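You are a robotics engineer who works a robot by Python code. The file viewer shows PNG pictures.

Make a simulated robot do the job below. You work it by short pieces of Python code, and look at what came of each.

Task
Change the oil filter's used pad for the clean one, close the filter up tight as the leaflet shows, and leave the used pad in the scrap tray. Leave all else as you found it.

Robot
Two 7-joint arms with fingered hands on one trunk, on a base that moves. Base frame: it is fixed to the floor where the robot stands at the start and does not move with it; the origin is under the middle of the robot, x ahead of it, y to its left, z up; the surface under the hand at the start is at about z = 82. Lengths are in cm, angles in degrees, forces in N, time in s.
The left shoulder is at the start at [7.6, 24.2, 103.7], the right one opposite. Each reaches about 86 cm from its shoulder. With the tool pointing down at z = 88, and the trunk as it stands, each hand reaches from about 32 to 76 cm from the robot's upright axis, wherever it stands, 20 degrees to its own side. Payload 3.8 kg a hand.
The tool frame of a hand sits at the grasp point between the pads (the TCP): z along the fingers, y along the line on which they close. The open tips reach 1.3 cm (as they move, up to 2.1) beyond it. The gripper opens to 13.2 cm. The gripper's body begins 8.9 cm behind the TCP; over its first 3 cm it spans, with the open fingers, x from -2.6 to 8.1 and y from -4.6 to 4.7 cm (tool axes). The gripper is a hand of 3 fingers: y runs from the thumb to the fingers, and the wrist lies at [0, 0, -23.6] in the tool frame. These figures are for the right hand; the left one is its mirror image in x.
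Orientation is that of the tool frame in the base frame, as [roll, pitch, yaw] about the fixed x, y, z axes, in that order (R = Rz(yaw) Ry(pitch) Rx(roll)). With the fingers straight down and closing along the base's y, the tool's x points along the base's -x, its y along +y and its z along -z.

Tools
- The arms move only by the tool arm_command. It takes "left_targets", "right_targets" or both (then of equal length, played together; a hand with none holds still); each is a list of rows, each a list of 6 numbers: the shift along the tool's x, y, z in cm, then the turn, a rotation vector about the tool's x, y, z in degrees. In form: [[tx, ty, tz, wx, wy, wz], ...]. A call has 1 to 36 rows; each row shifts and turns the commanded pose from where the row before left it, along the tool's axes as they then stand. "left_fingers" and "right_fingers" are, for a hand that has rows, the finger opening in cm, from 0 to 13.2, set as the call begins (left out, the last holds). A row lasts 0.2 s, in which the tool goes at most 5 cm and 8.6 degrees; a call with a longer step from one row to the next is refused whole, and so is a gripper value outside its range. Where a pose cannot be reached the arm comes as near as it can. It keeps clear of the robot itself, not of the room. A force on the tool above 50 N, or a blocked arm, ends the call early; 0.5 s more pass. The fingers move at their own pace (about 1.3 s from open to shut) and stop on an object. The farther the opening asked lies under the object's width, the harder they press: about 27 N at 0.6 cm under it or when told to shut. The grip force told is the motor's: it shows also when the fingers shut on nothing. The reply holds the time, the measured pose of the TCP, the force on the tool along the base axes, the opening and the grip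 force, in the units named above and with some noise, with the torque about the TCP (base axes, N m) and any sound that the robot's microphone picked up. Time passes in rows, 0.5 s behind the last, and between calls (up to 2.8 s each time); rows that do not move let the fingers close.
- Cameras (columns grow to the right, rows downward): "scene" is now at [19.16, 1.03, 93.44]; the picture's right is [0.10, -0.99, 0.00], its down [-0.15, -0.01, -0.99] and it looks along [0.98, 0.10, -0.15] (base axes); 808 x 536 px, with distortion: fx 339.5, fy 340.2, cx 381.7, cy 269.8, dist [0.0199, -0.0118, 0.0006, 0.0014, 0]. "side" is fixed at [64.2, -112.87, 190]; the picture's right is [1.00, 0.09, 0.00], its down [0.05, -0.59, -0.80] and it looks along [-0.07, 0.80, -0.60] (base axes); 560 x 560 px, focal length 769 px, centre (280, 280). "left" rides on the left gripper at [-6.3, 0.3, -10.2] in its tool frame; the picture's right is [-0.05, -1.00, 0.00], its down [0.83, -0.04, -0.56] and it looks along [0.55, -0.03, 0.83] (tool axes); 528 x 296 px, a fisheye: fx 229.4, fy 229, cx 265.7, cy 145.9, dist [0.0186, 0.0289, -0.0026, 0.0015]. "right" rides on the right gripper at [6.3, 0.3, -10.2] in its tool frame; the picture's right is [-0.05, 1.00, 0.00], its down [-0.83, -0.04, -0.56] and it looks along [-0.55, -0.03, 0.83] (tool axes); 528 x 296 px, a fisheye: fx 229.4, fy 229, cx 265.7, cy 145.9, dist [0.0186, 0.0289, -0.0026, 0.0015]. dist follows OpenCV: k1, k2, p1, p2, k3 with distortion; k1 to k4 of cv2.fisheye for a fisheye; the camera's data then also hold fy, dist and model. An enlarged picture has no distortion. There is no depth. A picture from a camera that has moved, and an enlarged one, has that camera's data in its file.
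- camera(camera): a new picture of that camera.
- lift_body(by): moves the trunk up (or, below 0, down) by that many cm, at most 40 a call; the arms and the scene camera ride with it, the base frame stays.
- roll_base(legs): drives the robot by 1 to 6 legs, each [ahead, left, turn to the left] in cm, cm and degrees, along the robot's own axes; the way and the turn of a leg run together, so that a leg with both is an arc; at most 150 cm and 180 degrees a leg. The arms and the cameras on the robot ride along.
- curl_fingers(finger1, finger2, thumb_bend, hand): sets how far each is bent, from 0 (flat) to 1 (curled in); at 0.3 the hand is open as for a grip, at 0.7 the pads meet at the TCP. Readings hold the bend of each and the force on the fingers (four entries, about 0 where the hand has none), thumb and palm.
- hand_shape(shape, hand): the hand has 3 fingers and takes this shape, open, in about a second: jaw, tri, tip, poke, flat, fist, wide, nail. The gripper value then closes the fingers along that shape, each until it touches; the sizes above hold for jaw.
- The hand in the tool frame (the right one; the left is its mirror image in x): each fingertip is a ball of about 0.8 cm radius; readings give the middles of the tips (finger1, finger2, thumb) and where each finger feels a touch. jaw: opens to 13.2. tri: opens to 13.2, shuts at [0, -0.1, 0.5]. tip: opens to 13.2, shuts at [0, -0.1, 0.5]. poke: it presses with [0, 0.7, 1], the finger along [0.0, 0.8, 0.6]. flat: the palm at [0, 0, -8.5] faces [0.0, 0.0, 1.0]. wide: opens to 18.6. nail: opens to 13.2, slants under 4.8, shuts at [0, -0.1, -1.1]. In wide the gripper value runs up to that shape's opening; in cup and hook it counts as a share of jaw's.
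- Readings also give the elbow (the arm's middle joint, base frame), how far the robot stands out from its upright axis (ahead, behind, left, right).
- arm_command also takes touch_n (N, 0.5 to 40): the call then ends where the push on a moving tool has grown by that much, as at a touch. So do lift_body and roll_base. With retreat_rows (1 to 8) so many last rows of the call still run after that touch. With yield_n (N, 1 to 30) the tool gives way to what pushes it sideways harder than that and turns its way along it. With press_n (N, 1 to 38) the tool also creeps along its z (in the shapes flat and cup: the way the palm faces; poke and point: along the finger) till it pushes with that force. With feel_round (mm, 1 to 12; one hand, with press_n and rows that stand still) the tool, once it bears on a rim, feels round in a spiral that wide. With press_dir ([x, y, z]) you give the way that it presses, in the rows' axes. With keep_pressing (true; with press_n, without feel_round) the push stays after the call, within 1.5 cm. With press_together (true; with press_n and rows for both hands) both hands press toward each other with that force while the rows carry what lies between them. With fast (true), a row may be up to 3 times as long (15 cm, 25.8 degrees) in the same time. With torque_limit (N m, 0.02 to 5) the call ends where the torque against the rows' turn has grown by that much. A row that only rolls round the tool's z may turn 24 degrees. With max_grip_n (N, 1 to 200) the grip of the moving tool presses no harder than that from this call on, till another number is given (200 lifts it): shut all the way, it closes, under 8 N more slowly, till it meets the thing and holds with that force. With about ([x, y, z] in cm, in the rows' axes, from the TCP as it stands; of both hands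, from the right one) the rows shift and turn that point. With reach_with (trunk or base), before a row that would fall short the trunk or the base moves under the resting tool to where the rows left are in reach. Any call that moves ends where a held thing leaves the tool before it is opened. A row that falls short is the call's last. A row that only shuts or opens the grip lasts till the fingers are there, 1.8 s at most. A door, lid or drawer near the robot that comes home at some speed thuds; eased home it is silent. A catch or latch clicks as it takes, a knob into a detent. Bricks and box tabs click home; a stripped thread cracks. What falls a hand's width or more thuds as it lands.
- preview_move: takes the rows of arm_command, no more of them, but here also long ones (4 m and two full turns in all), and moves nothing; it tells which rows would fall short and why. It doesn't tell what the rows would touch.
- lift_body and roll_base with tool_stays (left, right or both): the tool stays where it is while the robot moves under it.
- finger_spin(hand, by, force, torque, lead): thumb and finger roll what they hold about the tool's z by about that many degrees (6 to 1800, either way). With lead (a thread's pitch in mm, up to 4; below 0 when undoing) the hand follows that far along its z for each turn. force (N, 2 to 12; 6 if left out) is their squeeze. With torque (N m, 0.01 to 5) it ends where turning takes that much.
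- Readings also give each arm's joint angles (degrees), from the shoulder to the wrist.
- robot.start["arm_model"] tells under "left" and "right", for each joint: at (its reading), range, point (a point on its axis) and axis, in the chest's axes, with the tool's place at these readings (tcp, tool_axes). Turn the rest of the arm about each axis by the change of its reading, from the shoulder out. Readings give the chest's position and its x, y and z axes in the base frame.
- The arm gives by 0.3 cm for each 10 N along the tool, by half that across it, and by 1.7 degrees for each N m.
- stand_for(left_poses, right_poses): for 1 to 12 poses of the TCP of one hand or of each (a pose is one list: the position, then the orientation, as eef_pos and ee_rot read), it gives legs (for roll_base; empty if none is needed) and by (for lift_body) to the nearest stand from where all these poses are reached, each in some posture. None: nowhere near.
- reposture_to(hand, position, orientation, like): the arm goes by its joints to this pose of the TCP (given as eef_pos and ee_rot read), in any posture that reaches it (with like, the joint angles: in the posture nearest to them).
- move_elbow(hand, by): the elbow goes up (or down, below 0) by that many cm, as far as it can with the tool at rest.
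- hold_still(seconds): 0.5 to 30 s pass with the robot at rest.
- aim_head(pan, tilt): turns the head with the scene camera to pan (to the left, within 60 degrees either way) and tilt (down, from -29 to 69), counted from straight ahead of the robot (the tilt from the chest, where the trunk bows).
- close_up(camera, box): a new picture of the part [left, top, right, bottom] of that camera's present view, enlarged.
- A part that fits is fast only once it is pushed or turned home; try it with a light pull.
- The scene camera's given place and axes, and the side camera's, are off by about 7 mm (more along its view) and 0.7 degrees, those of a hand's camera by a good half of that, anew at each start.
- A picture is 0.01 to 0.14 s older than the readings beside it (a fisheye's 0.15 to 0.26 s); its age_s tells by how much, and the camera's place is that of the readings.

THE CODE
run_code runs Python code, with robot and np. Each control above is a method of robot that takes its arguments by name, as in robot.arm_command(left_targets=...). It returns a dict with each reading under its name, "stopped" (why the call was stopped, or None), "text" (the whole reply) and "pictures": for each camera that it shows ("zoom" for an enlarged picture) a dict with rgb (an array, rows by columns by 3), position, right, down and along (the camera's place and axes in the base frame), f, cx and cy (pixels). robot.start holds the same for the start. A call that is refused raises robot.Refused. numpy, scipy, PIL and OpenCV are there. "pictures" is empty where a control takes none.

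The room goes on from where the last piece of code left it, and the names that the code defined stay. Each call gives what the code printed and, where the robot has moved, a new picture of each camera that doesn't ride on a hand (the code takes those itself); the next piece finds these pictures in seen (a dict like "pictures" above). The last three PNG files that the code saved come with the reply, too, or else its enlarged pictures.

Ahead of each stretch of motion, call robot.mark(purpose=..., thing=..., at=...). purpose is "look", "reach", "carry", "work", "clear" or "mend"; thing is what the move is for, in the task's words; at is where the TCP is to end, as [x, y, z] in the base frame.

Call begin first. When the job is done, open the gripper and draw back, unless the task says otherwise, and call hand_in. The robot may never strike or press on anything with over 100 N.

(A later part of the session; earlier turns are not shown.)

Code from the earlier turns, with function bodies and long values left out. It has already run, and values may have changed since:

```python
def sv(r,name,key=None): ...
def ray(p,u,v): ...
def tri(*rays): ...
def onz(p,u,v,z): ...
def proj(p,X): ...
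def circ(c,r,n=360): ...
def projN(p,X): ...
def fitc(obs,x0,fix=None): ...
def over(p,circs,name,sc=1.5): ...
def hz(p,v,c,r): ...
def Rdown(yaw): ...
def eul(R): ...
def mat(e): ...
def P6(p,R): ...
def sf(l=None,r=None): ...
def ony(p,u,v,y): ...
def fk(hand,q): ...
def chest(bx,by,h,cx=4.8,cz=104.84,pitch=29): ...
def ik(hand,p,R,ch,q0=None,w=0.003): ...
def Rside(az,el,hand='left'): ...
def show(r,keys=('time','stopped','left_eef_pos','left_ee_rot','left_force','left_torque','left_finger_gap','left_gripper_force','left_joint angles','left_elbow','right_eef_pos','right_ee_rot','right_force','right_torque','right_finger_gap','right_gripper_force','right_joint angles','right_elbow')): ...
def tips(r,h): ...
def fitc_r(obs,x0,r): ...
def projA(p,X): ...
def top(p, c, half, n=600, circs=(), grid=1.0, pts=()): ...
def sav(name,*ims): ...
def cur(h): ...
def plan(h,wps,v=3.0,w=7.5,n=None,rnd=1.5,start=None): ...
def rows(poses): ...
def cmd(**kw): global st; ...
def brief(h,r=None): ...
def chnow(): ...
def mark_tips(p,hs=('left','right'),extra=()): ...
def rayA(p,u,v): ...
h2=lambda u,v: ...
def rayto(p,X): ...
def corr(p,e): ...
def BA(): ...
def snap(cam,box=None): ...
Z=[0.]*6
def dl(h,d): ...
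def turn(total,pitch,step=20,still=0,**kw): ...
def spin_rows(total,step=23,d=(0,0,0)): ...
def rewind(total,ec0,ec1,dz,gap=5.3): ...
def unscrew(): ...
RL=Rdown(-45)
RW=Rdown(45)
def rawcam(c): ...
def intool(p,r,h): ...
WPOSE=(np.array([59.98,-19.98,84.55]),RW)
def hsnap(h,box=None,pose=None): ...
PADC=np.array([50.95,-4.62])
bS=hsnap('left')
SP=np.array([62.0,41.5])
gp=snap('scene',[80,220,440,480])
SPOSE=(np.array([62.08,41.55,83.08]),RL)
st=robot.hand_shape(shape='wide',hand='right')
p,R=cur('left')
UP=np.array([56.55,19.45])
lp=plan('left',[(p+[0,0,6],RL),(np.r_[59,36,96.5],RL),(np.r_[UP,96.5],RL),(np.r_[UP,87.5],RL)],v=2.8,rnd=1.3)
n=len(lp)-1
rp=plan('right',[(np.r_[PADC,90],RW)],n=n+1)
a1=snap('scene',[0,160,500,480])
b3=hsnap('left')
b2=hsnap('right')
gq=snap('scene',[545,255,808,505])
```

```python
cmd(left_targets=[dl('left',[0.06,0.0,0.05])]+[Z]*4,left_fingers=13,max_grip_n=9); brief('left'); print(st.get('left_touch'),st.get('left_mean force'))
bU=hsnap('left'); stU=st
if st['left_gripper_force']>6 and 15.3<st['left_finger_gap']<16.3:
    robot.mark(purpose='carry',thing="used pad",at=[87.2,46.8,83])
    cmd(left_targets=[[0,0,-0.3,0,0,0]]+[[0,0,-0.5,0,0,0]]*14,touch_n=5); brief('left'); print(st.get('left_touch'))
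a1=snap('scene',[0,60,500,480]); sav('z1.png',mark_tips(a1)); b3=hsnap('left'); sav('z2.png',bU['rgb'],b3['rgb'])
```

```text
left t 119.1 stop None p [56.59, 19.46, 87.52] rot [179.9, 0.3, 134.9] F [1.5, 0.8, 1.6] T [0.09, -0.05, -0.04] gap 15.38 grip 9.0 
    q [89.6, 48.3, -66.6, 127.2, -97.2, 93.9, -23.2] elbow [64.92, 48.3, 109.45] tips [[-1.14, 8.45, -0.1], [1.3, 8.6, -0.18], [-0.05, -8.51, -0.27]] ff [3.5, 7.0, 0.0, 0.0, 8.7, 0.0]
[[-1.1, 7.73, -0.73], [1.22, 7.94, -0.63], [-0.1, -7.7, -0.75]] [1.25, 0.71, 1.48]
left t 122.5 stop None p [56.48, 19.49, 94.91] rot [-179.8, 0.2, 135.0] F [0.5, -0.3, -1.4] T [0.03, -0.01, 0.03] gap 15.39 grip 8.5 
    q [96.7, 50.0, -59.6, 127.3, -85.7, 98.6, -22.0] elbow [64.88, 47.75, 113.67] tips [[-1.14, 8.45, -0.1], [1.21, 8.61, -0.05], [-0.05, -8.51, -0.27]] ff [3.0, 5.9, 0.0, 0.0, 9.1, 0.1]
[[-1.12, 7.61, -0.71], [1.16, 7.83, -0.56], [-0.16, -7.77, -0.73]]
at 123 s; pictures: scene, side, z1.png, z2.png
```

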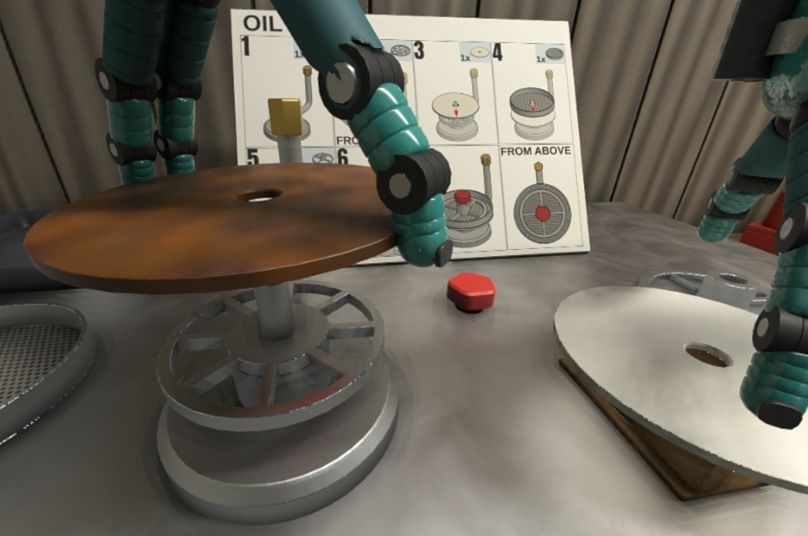

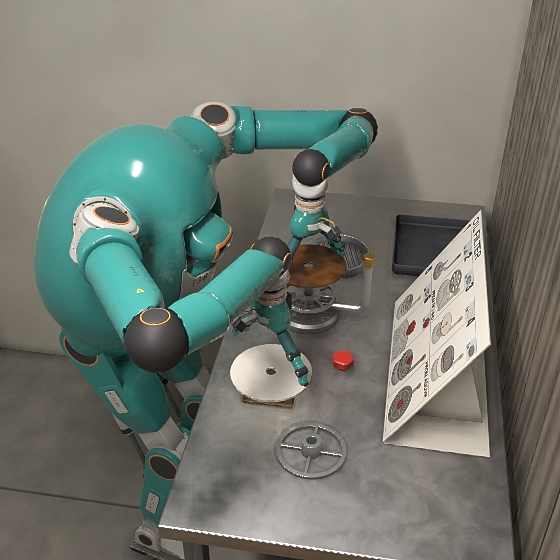

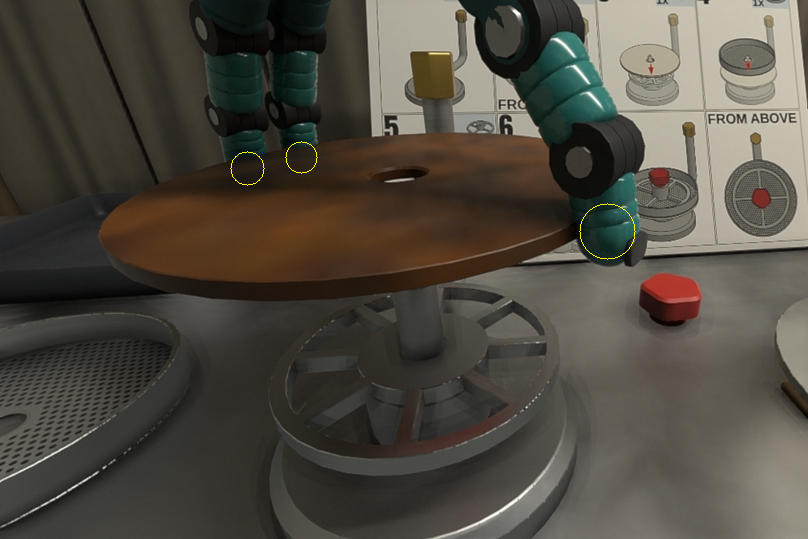

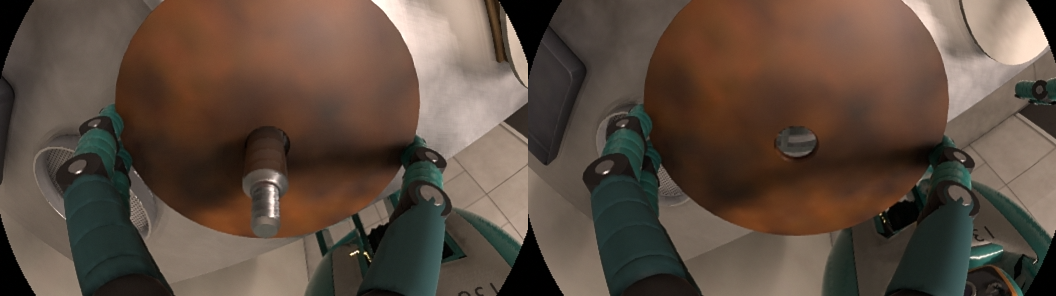

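```python
TR=np.array([87.1,46.8]); PADC=np.array([51.05,-4.78])
lp=plan('left',[([57.5,32,95.5],RL),([68,42,94],RL),(np.r_[TR-[1.5,0],90.5],RL),(np.r_[TR,86],RL)],v=2.6,rnd=2.0); n=len(lp)-1
rp=plan('right',[(np.r_[PADC,85.65],RW)],n=8); rr=rows(rp)+[Z]*(n-8)
t=robot.preview_move(left_targets=rows(lp),right_targets=rr)['text']; print(n,t)
print(min(np.linalg.norm(p[:2]-[69.1,18.4]) for p,R in lp[2:]))
if t.startswith('every'):
    cmd(left_targets=rows(lp),right_targets=rr); brief('left'); brief('right'); print(st['chest position'])
    gt=snap('scene',[0,130,220,310]); sav('z1.png',mark_tips(gt)); b3=hsnap('left'); sav('z2.png',top(b3,[87,47,84.9],15,600,grid=2),top(gt,[87,47,84.9],15,600,grid=2,circs=[(st['left_eef_pos'],7.9)])); sav('z3.png',snap('side',[375,180,495,300])['rgb'])
```

```text
22 every row is in reach
left fingertips at the last pose, as now bent (base frame): [[94.0, 51.8, 86.2], [92.5, 53.6, 86.2], [81.2, 40.7, 86.2]]
right fingertips at the last pose, as now bent (base frame): [[43.4, 1.1, 86.5], [45.2, 2.7, 86.5], [57.8, -11.5, 86.8]]
13.009556778015307
left t 127.4 stop None p [87.12, 46.71, 85.99] rot [180.0, -0.3, 134.9] F [-0.1, 0.6, -0.7] T [-0.01, -0.02, -0.01] gap 15.43 grip 8.6 
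    q [79.1, 68.8, -56.9, 68.6, -94.2, 87.8, -103.2] elbow [61.1, 59.9, 111.13] tips [[-1.14, 8.45, -0.1], [1.21, 8.61, -0.05], [-0.05, -8.51, -0.27]] ff [2.9, 6.3, 0.1, 0.0, 9.3, 0.0]
right t 127.4 stop None p [50.96, -4.77, 85.7] rot [-179.7, 0.1, -134.6] F [0.2, -1.2, 0.4] T [-0.01, 0.02, 0.0] gap 17.41 grip 0.1 
    q [87.7, 69.5, -73.3, 132.7, 82.8, -82.3, -66.9] elbow [37.44, -30.67, 113.85] tips [[1.21, 9.46, -0.76], [-1.2, 9.41, -0.77], [0.06, -9.57, -1.09]] ff [0.0, 0.0, 0.1, 0.1, 0.0, 0.1]
[22.75, 20.92, 113.59]
at 127 s; pictures: scene, side, z1.png, z2.png, z3.png
```

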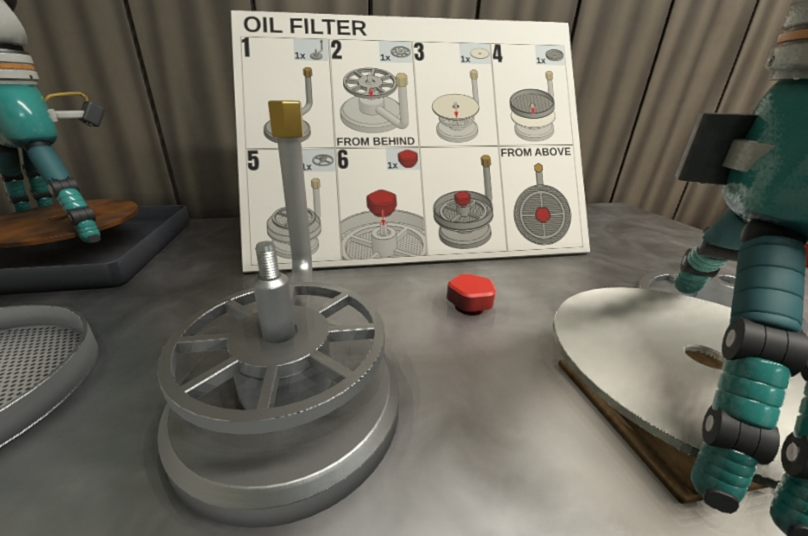

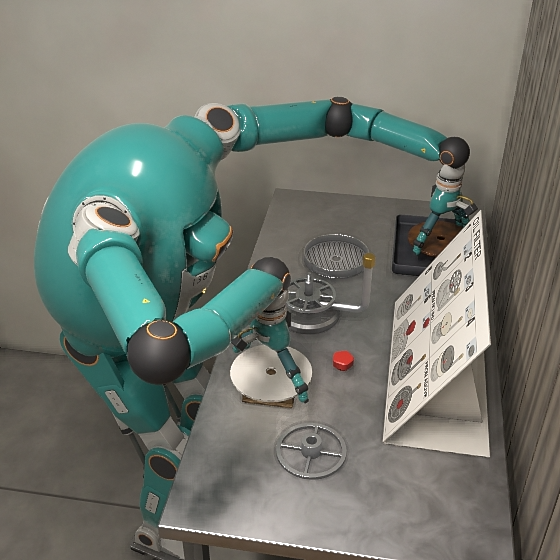

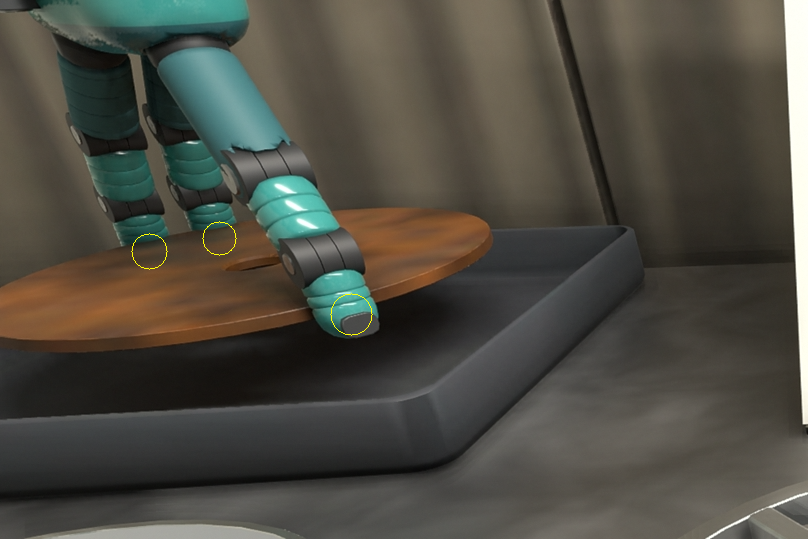

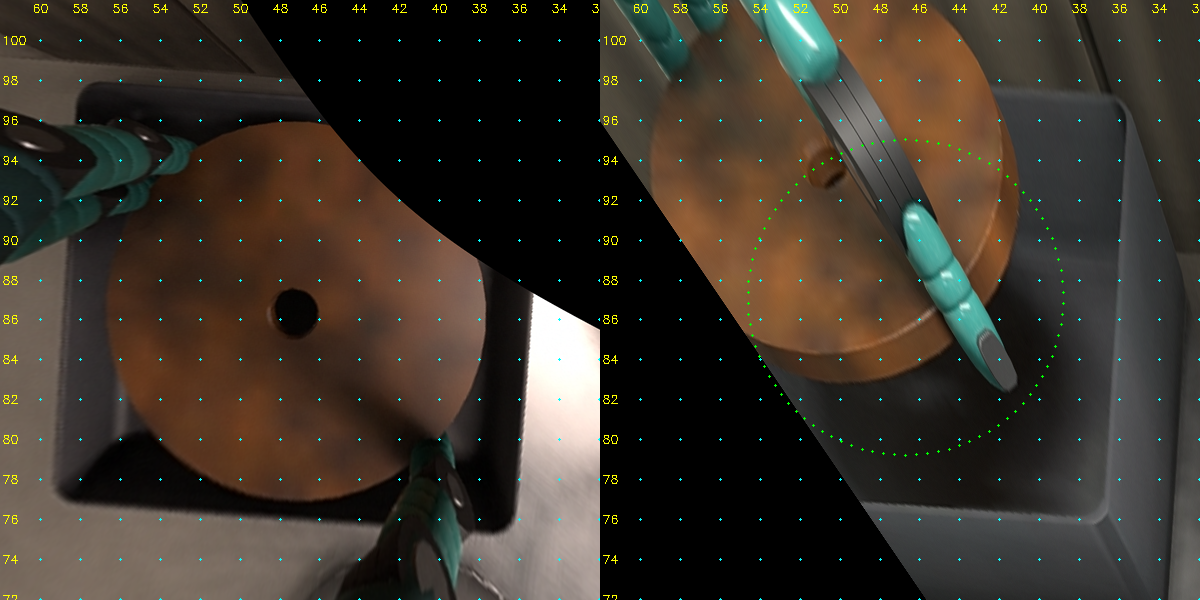

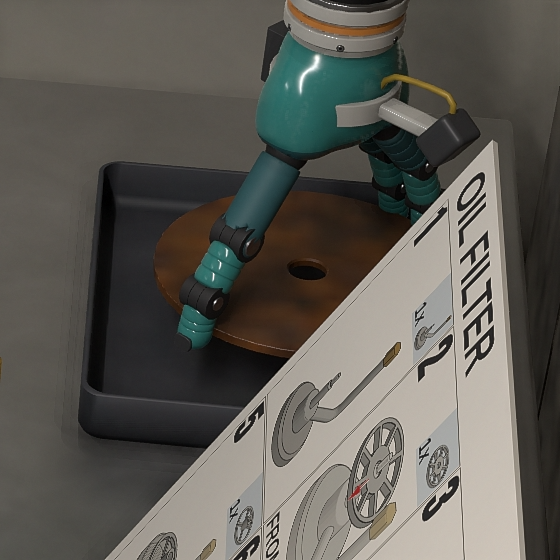

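```python
cmd(left_targets=[dl('left',[-0.15,0.15,-0.5])]*3+[[0,0,0.45,0,0,0]]*2+[[0,0,0.3,0,0,0]]*5,touch_n=2.5); brief('left'); print(st.get('left_touch'))
gt=snap('scene',[0,130,220,310]); sav('z1.png',mark_tips(gt)); b2=hsnap('right'); sav('z2.png',top(b2,[51,-4.6,86.38],9,600,circs=[(PADC,7.85)],pts=[st['right_eef_pos']]))
sav('z3.png',mark_tips(snap('scene',[540,220,808,536])))
```

```text
left t 129.8 stop stopped in row 9 (left hand): the force on the tool changed by as much as was asked; the commanded pose now lies on the row's line, as far along as the tool got p [86.92, 47.23, 82.98] rot [180.0, -0.2, 134.9] F [-0.2, 0.0, 0.4] T [0.01, -0.02, 0.01] gap 15.46 grip 8.9 
    q [76.0, 68.4, -57.3, 69.0, -94.9, 84.5, -103.3] elbow [59.94, 59.92, 109.83] tips [[-1.14, 8.45, -0.1], [1.18, 8.57, -0.23], [-0.05, -8.51, -0.27]] ff [2.7, 6.3, 0.0, 0.1, 9.4, 0.0]
[[-1.08, 7.73, -0.52], [1.23, 7.85, -0.63], [-0.1, -7.83, -0.63]]
at 130 s; pictures: scene, side, z1.png, z2.png, z3.png
```

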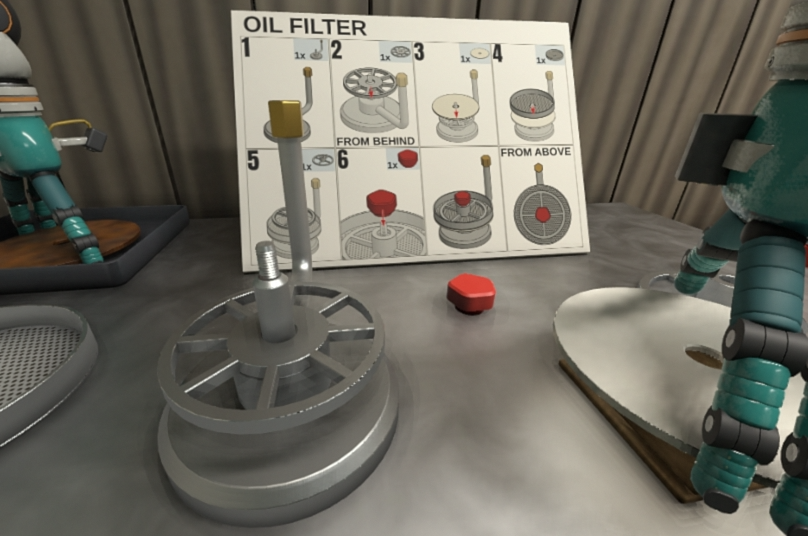

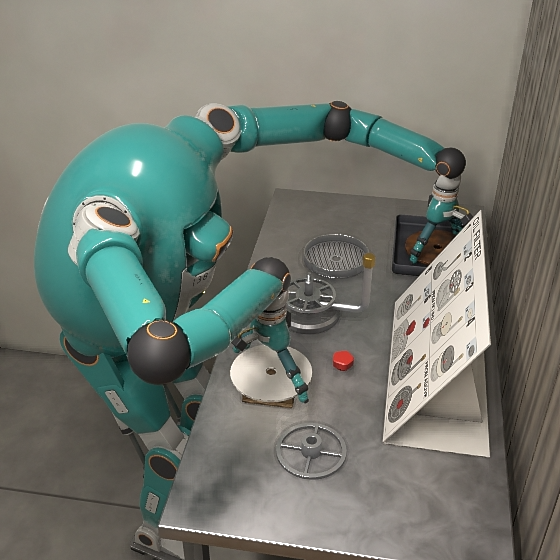

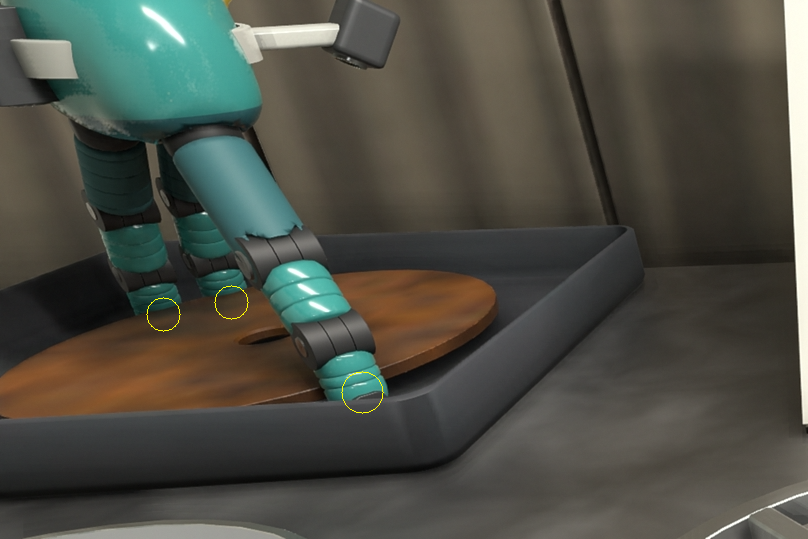

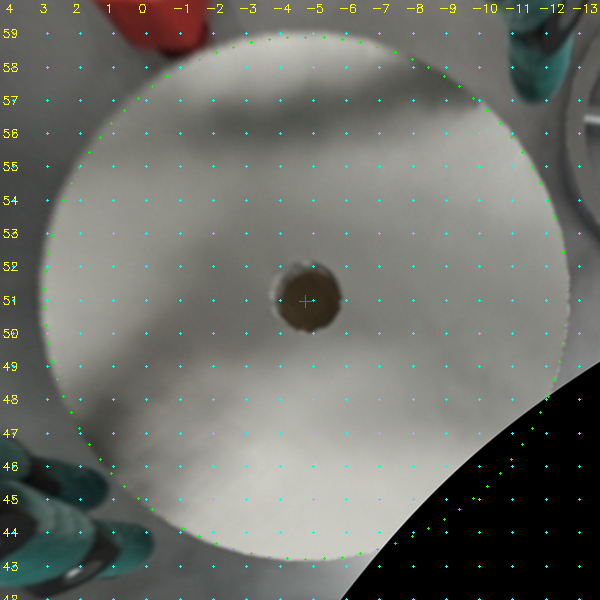

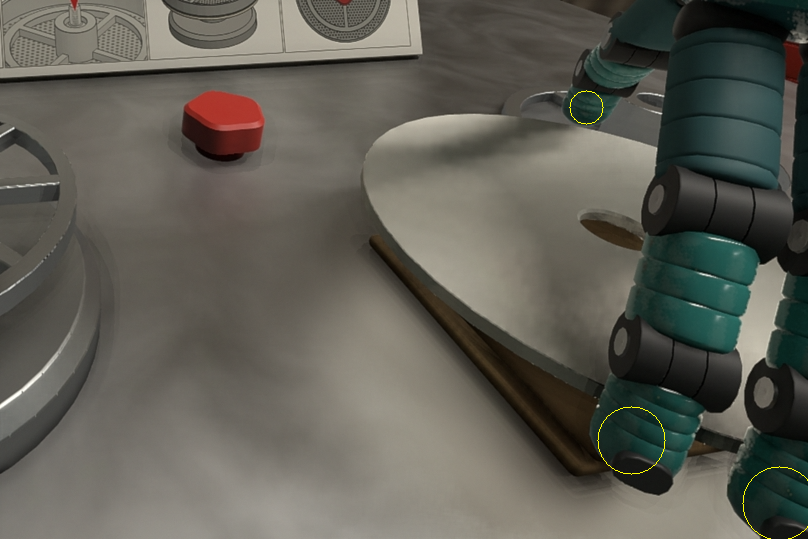

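```python
robot.mark(purpose='clear',thing="used pad",at=[66,42.5,91])
p,R=cur('left')
lp=plan('left',[(p+[0,0,7],RL),(np.r_[SPOSE[0][:2]+[3,0.7],91],RL),(SPOSE[0]+[0,0,5],RL)],v=3.0,rnd=1.5)
lr=[Z,Z,Z]+rows(lp); rr=[dl('right',[0.03,0,-0.06])]+[Z]*(len(lr)-1)
cmd(left_targets=lr,right_targets=rr,left_fingers=17.4,right_fingers=13,max_grip_n=9); brief('left'); brief('right'); print(st.get('right_touch'),st.get('right_mean force'))
gt=snap('scene',[0,130,220,310]); sav('z1.png',gt['rgb']); bC=hsnap('right'); sav('z2.png',top(bC,[51,-4.6,86.38],9,600,circs=[(PADC,7.85)],pts=[st['right_eef_pos']]))
gx=snap('scene',[200,225,340,370]); sav('z3.png',gx['rgb'])
```

```text
left t 134.5 stop None p [61.81, 41.56, 87.97] rot [179.8, 0.0, 135.0] F [0.4, 0.9, -1.2] T [-0.01, 0.0, -0.01] gap 17.28 grip 0.0 
    q [65.1, 93.1, -50.7, 135.2, -90.7, 80.7, -59.5] elbow [51.67, 69.06, 116.64] tips [[-1.19, 9.52, -0.79], [1.11, 9.44, -0.8], [0.03, -9.44, -0.95]] ff [0.0, 0.0, 0.0, 0.0, 0.1, 0.2]
right t 134.5 stop None p [50.95, -4.77, 85.75] rot [-179.8, 0.1, -134.6] F [-0.2, -0.4, 1.8] T [0.05, 0.01, -0.01] gap 15.43 grip 9.4 
    q [87.7, 69.6, -73.3, 132.7, 82.9, -82.3, -66.9] elbow [37.44, -30.67, 113.85] tips [[1.26, 8.3, -0.11], [-1.19, 8.26, 0.06], [0.01, -8.55, -0.3]] ff [5.8, 4.1, 0.0, 0.0, 9.7, 0.0]
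[[1.21, 7.72, -0.85], [-1.09, 7.49, -0.83], [0.04, -7.84, -0.75]] None
at 135 s; pictures: scene, side, z1.png, z2.png, z3.png
```

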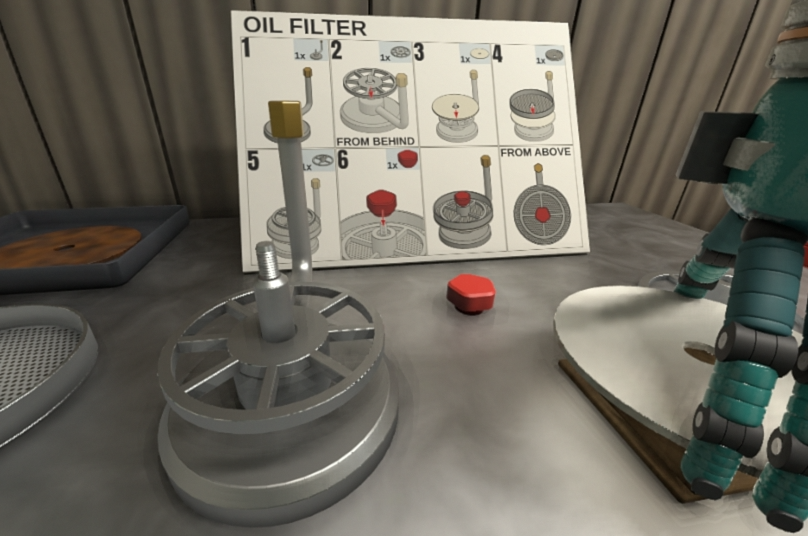

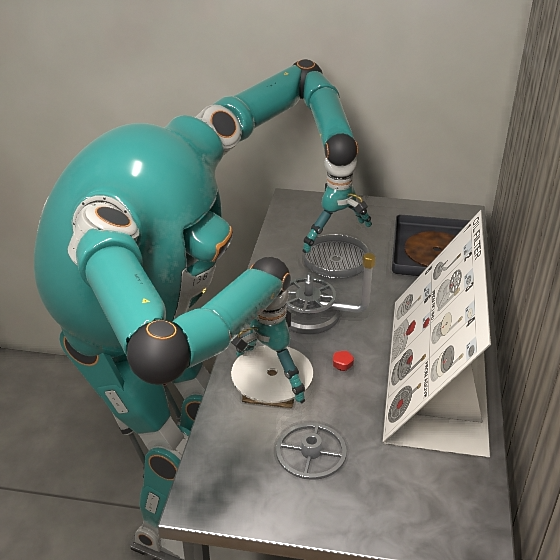

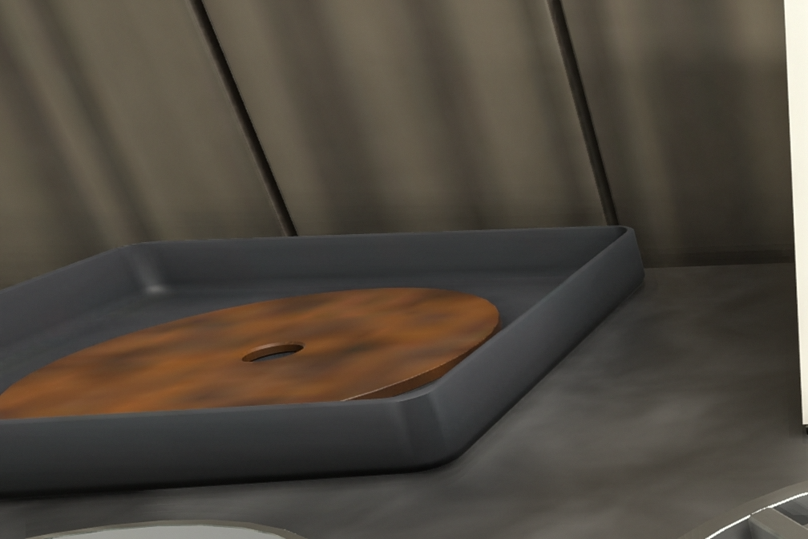

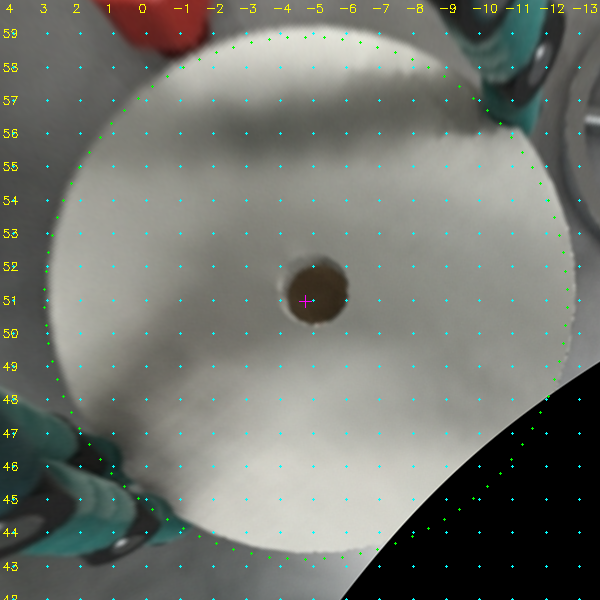

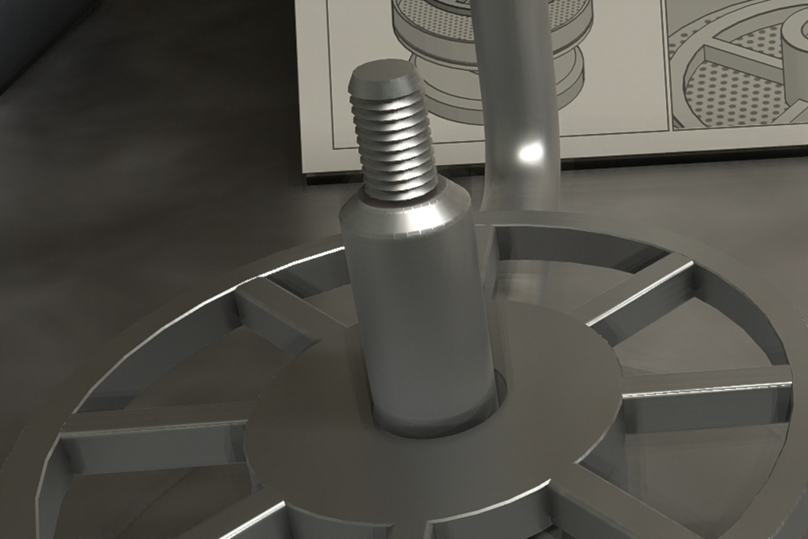

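```python
robot.mark(purpose='carry',thing="clean pad",at=[56.45,19.6,87.5])
p,R=cur('right'); TG=np.array([56.4,19.62])
rp=plan('right',[(p+[0,0,5],RW),([53.5,4,95],RW),(np.r_[TG-[0.3,1.2],95.2],RW),(np.r_[TG,93.9],RW)],v=2.2,rnd=1.2); n=len(rp)-1
lp=plan('left',[(SPOSE[0],RL)],n=8)
cmd(right_targets=rows(rp),left_targets=rows(lp)+[Z]*(n-8)); brief('right'); brief('left'); print(st.get('right_touch'))
g=snap('scene',[190,170,350,300]); sav('z1.png',g['rgb']); b2=hsnap('right',[200,70,330,200]); b2f=hsnap('right'); sav('z2.png',b2['rgb'],snap('side',[280,235,345,300])['rgb'][:528])
sav('z3.png',mark_tips(snap('scene',[0,60,500,480])))
```

```text
right t 138.4 stop None p [56.52, 19.65, 93.71] rot [-179.9, 0.0, -135.0] F [-0.6, 0.0, 0.1] T [-0.01, 0.02, 0.0] gap 15.17 grip 8.8 
    q [110.0, 26.2, -72.0, 106.0, 93.3, -91.1, -46.7] elbow [52.77, -9.9, 116.52] tips [[1.26, 8.3, -0.11], [-1.19, 8.26, 0.06], [-0.04, -8.53, -0.2]] ff [6.0, 3.7, 0.0, 0.0, 9.6, 0.1]
left t 138.4 stop None p [62.16, 41.44, 83.13] rot [179.8, -0.1, 135.0] F [-1.0, -0.1, 0.0] T [-0.03, 0.0, 0.01] gap 17.28 grip 0.1 
    q [62.0, 89.3, -56.4, 133.0, -98.9, 76.6, -58.8] elbow [52.42, 68.67, 114.15] tips [[-1.19, 9.52, -0.79], [1.11, 9.44, -0.8], [0.03, -9.44, -0.95]] ff [0.0, 0.0, 0.0, 0.0, 0.1, 0.0]
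[[1.18, 7.75, -0.82], [-1.16, 7.6, -0.65], [-0.04, -7.95, -0.64]]
at 138 s; pictures: scene, side, z1.png, z2.png, z3.png
```

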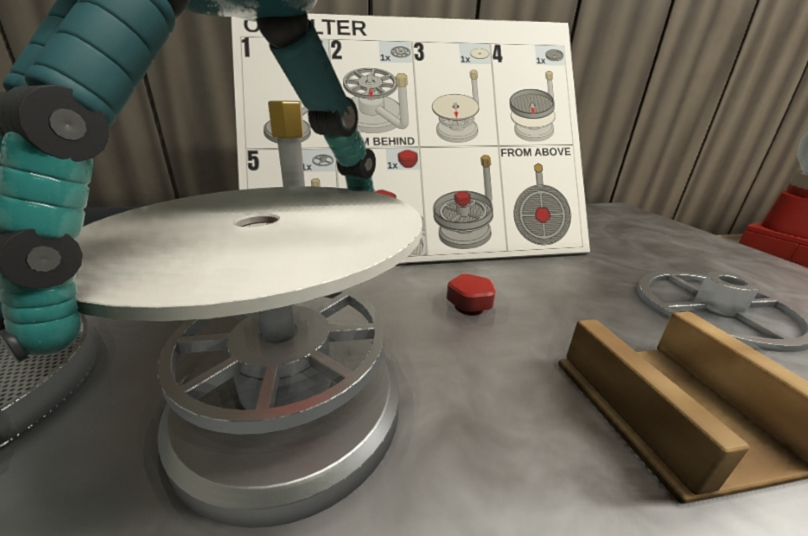

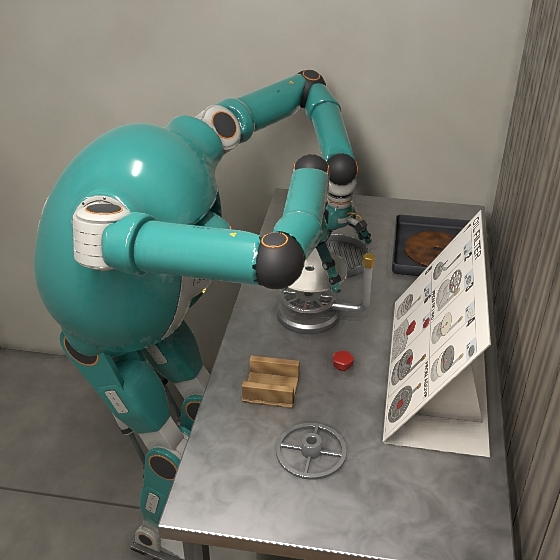

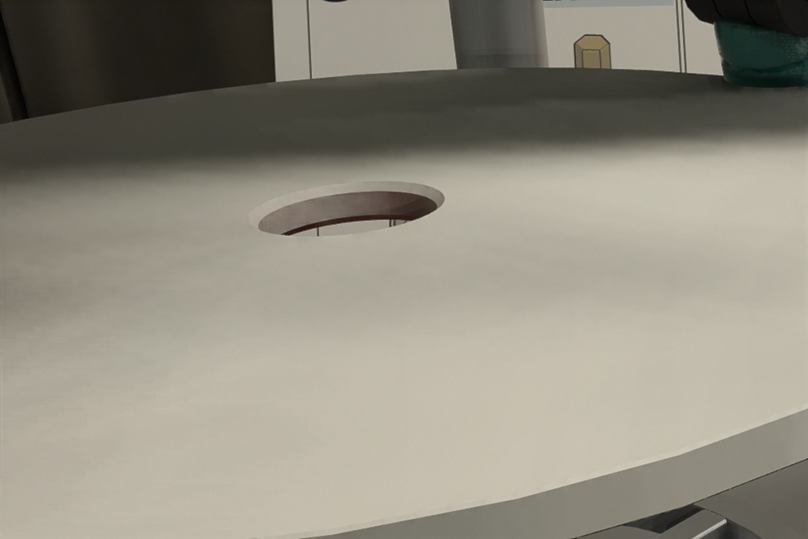

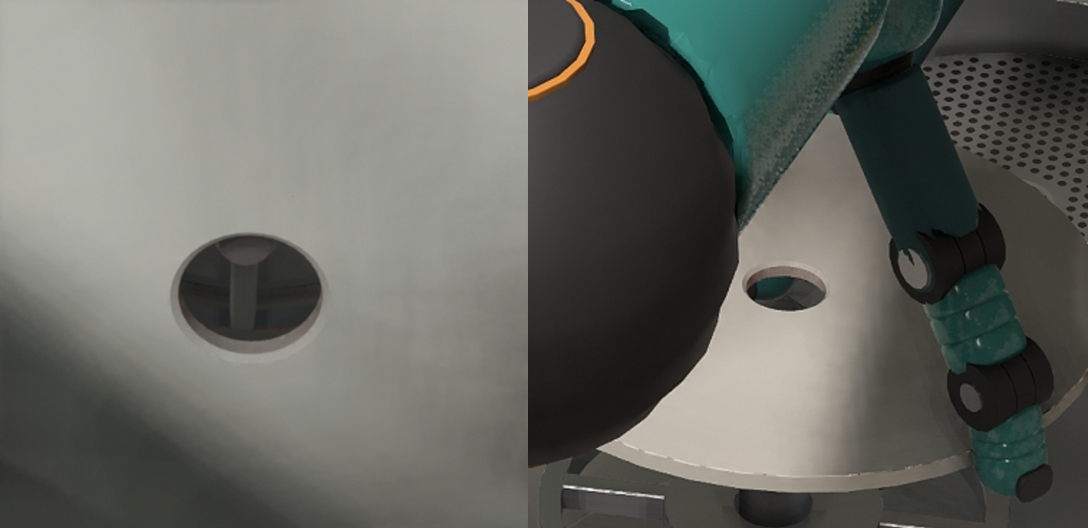

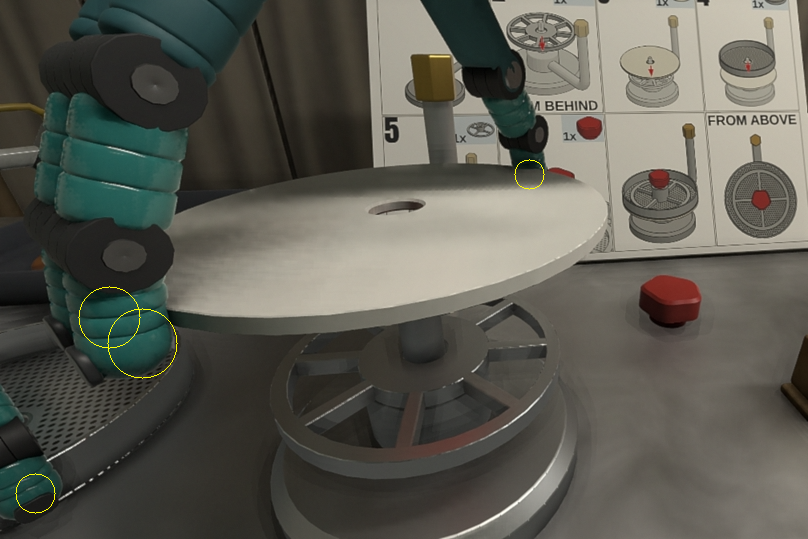

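```python
sd=snap('side',[280,235,345,300])
for zt_ in (94.45,94.55):
  print('scene hole',onz(g,346,209,zt_),'hand hole',onz(b2,249,298,zt_),'side hole',onz(sd,257,286,zt_))
for zs_ in (93.2,93.3): print('scene stud',onz(gx,383,72,zs_),'hand stud',onz(b2,246,243,zs_))
print('stem foot scene',onz(gx,432,392,87.7),'side',ony(sd,245,500,onz(sd,257,286,94.5)[1]))
sav('z1.png',top(b2,[56.5,19.5,94.5],2,450),top(b2,[56.5,19.5,93.25],2,450),top(g,[56.5,19.5,94.5],2,450))
```

```text
scene hole [56.7  19.75 94.45] hand hole [56.73 19.34 94.45] side hole [58.73 20.39 94.45]
scene hole [56.38 19.7  94.55] hand hole [56.68 19.29 94.55] side hole [58.73 20.25 94.55]
scene stud [56.64 19.54 93.2 ] hand stud [56.67 19.21 93.2 ]
scene stud [56.39 19.51 93.3 ] hand stud [56.63 19.17 93.3 ]
stem foot scene [56.91 19.61 87.7 ] side [58.58 20.32 87.82]
at 138 s; pictures: z1.png
```

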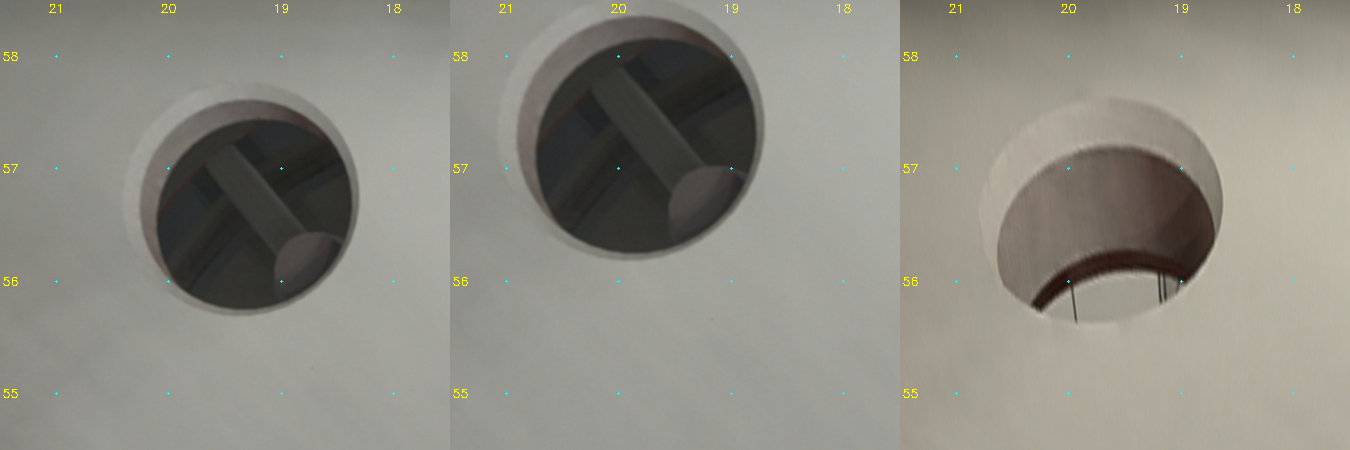

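```python
cmd(right_targets=[dl('right',[-0.1,-0.16,-0.2])]+[[0,0,0.5,0,0,0]]*11+[[0,0,0.25,0,0,0]]*6,touch_n=2.5); brief('right'); print(st.get('right_touch'))
sav('z1.png',mark_tips(snap('scene',[0,160,500,520]))); b2=hsnap('right',[200,70,330,200]); sav('z2.png',b2['rgb'],snap('side',[270,250,350,330])['rgb'][:528])
```

```text
right t 142.1 stop stopped in row 16 (right hand): the force on the tool changed by as much as was asked; the commanded pose now lies on the row's line, as far along as the tool got p [56.41, 19.65, 87.71] rot [-179.8, 0.1, -135.0] F [-0.1, 0.0, 1.1] T [-0.04, -0.06, 0.0] gap 15.12 grip 9.3 
    q [105.2, 24.9, -77.7, 106.3, 86.7, -86.5, -46.3] elbow [52.46, -9.81, 113.39] tips [[1.26, 8.3, -0.11], [-1.19, 8.26, 0.06], [-0.08, -8.69, -0.27]] ff [5.6, 3.4, 0.1, 0.0, 9.3, 0.0]
[[1.22, 7.66, -0.66], [-1.12, 7.49, -0.78], [0.02, -7.86, -0.58]]
at 142 s; pictures: scene, side, z1.png, z2.png
```

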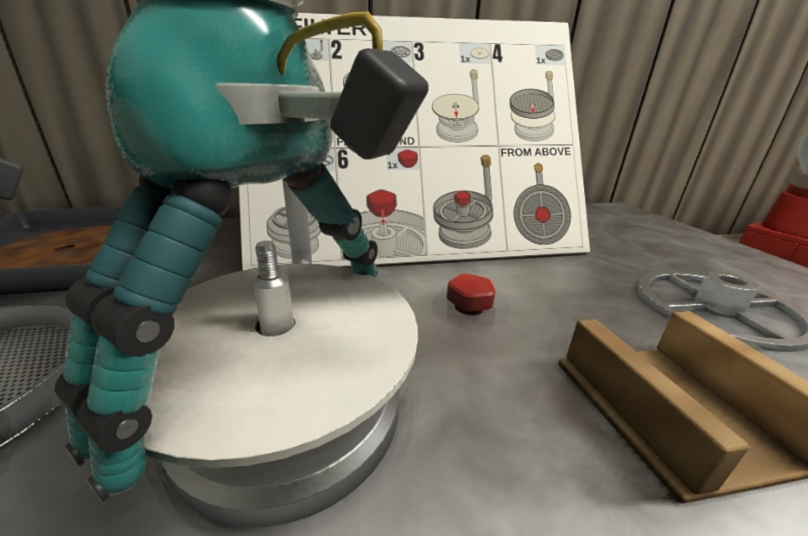

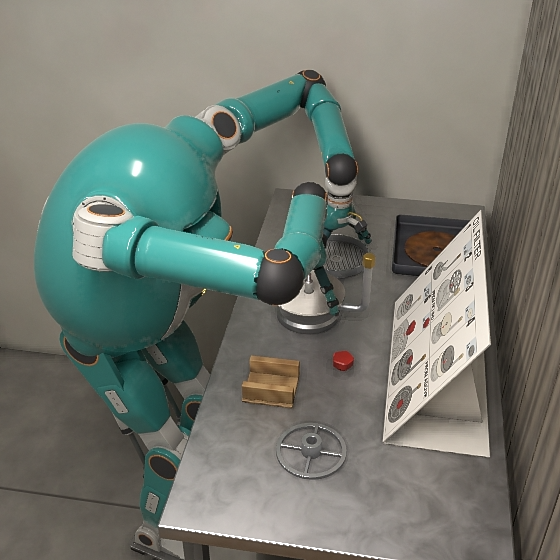

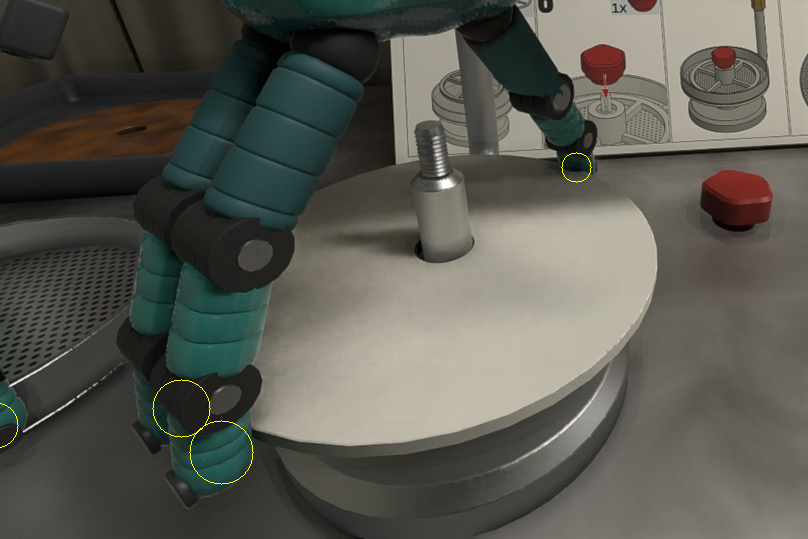

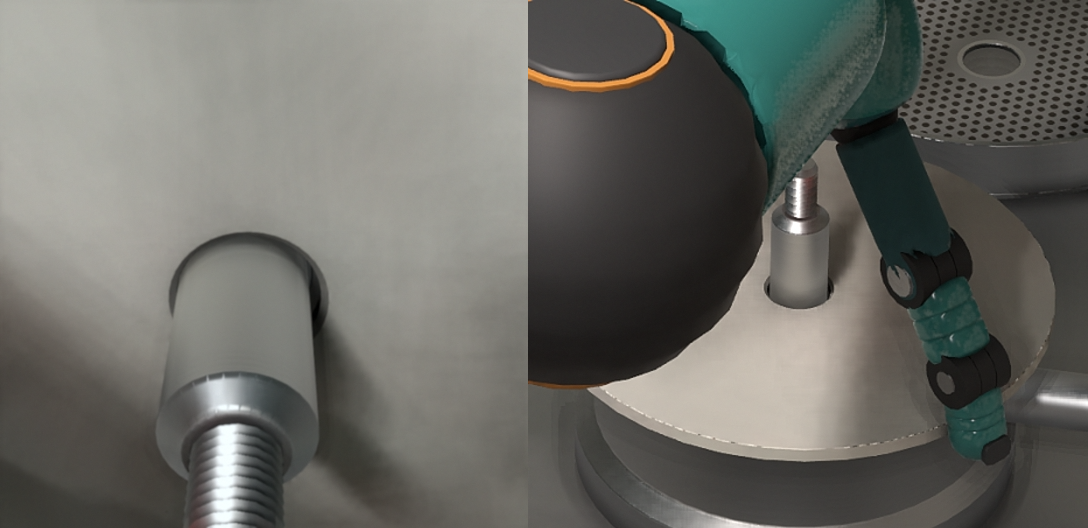

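```python
robot.mark(purpose='clear',thing="clean pad",at=[60,-20,90])
p,R=cur('right')
rp=plan('right',[(p+[0,0,5.5],RW),([57.5,5,93.5],RW),(np.r_[WPOSE[0][:2],90.5],RW)],v=3.0,rnd=1.3)
rr=[Z,Z]+rows(rp); lr=[dl('left',SPOSE[0]-cur('left')[0]+[0.02,-0.02,-0.03])]+[Z]*(len(rr)-1)
cmd(left_targets=lr,right_targets=rr,right_fingers=17.4,left_fingers=13,max_grip_n=15); brief('left'); brief('right'); print(st.get('left_touch'))
b3=hsnap('left'); sav('z1.png',bS['rgb'],b3['rgb']); gp=snap('scene',[80,220,440,480]); sav('z2.png',gp['rgb']); gx=snap('scene',[200,225,340,370])
```

```text
left t 146.6 stop None p [62.19, 41.52, 83.35] rot [-179.9, 0.1, 135.0] F [-0.1, -0.9, 3.0] T [-0.07, 0.11, 0.01] gap 15.71 grip 14.8 
    q [62.3, 90.2, -55.8, 133.5, -98.2, 76.5, -59.0] elbow [52.26, 68.74, 114.23] tips [[-1.24, 8.45, -0.17], [1.21, 8.4, -0.15], [-0.1, -8.66, -0.32]] ff [7.3, 7.6, 0.0, 0.1, 15.9, 0.1]
right t 146.6 stop None p [60.08, -20.14, 90.3] rot [-180.0, 0.1, -135.0] F [-0.4, 0.3, 0.0] T [-0.02, -0.03, -0.01] gap 17.33 grip 0.0 
    q [90.5, 79.9, -70.4, 105.0, 94.5, -83.8, -103.8] elbow [33.18, -33.02, 117.2] tips [[1.16, 9.52, -0.73], [-1.14, 9.56, -0.79], [0.0, -9.63, -1.0]] ff [0.0, 0.0, 0.0, 0.0, 0.0, 0.0]
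[[-1.02, 7.75, -0.88], [1.01, 7.65, -0.86], [0.16, -7.9, -0.91]]
at 147 s; pictures: scene, side, z1.png, z2.png
```

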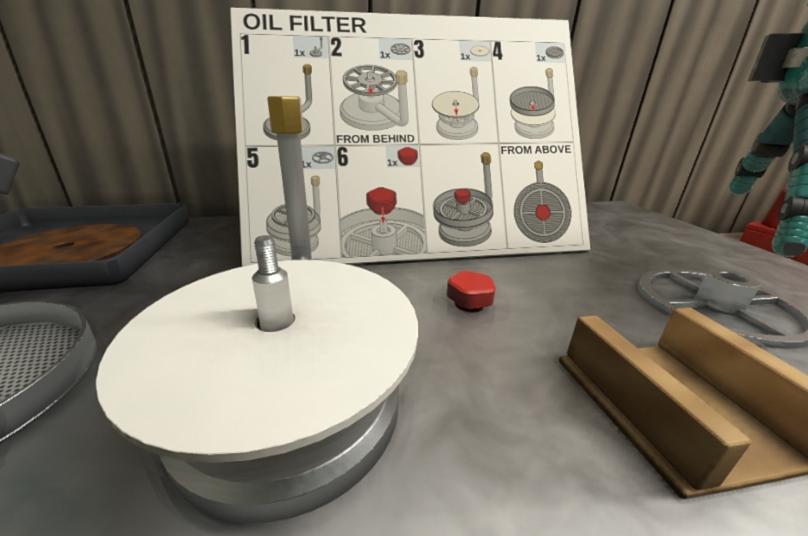

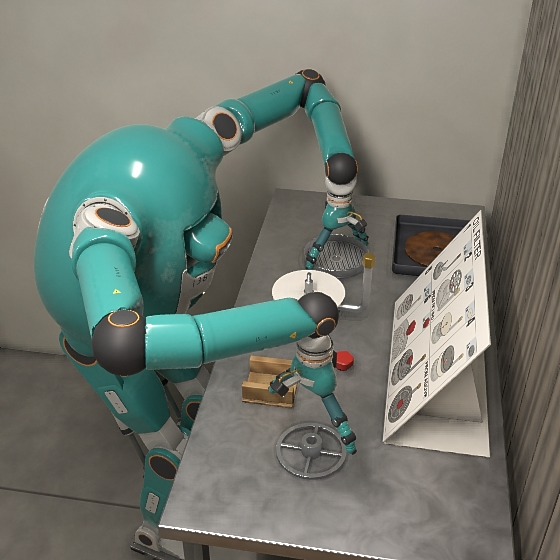

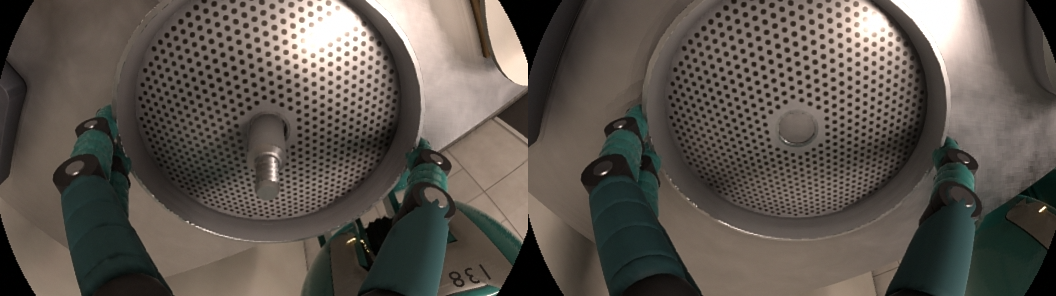

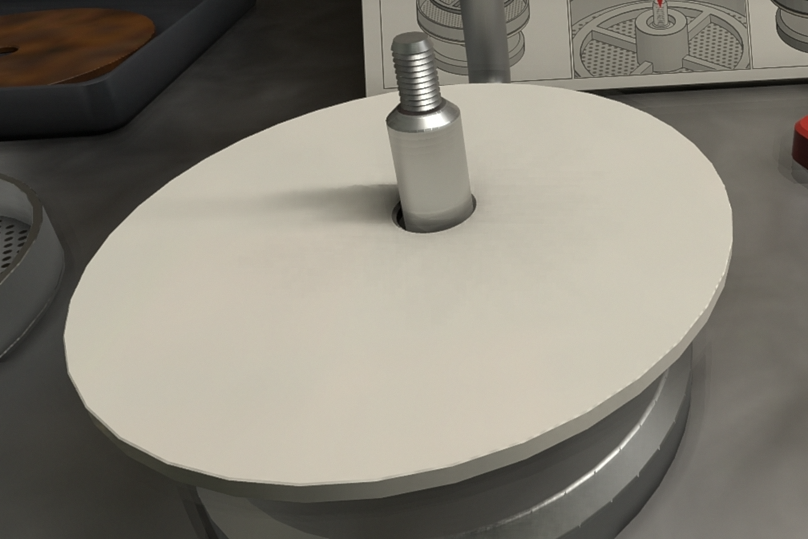

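```python
robot.mark(purpose='carry',thing="oil filter's sieve",at=[56.58,19.52,89.4])
st=robot.hand_shape(shape='jaw',hand='right')
p,R=cur('left'); TG=np.array([56.58,19.52])
lp=plan('left',[(p+[0,0,7],RL),([59,35,96.2],RL),(np.r_[TG+[0.2,1.2],96.2],RL),(np.r_[TG,95.0],RL)],v=2.2,rnd=1.2); n=len(lp)-1
print(np.array([p for p,R in lp]).round(1))
rp=plan('right',[(WPOSE[0]+[0,0,0.0],RW)],n=n-4)
cmd(left_targets=rows(lp),right_targets=[Z]*4+rows(rp),right_fingers=5.4); brief('left'); brief('right')
g=snap('scene',[190,170,350,300]); sav('z1.png',g['rgb']); b3=hsnap('left',[205,65,335,195]); b2=hsnap('right',[170,40,350,220]); sav('z2.png',b3['rgb'],b2['rgb'])
sav('z3.png',top(b3,[56.5,19.5,94.2],2,450),top(b3,[56.5,19.5,93.25],2,450))
```

```text
[[62.2 41.5 83.4]
 [62.2 41.5 84.2]
 [62.2 41.5 85.9]
 [62.2 41.5 88. ]
 [62.1 41.3 90. ]
 [61.5 40.2 91.5]
 [60.8 38.7 92.9]
 [60.1 37.2 94.2]
 [59.4 35.7 95.4]
 [58.9 34.  96.1]
 [58.5 32.  96.2]
 [58.2 29.9 96.2]
 [57.9 27.8 96.2]
 [57.6 25.7 96.2]
 [57.2 23.6 96.2]
 [56.9 21.6 96.1]
 [56.7 20.1 95.5]
 [56.6 19.5 95. ]]
left t 151.3 stop None p [56.64, 19.41, 94.68] rot [179.8, -0.1, 135.0] F [-0.6, 0.0, -2.1] T [0.0, 0.0, 0.03] gap 15.7 grip 15.1 
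    q [95.6, 49.2, -58.8, 126.7, -86.3, 100.0, -22.1] elbow [65.23, 47.45, 113.15] tips [[-1.24, 8.45, -0.17], [1.21, 8.4, -0.15], [-0.06, -8.74, -0.34]] ff [7.6, 7.9, 0.1, 0.1, 15.4, 0.0]
right t 151.3 stop None p [59.88, -20.11, 84.65] rot [179.7, -0.2, -134.9] F [-0.5, 0.1, -0.3] T [0.0, 0.0, -0.02] gap 5.35 grip 0.1 
    q [84.9, 77.1, -72.3, 104.1, 89.6, -78.4, -103.1] elbow [33.75, -32.84, 114.61] tips [[1.15, 3.38, 0.6], [-1.21, 3.47, 0.44], [-0.02, -3.45, 0.38]] ff [0.0, 0.0, 0.0, 0.0, 0.1, 0.0]
at 151 s; pictures: scene, side, z1.png, z2.png, z3.png
```

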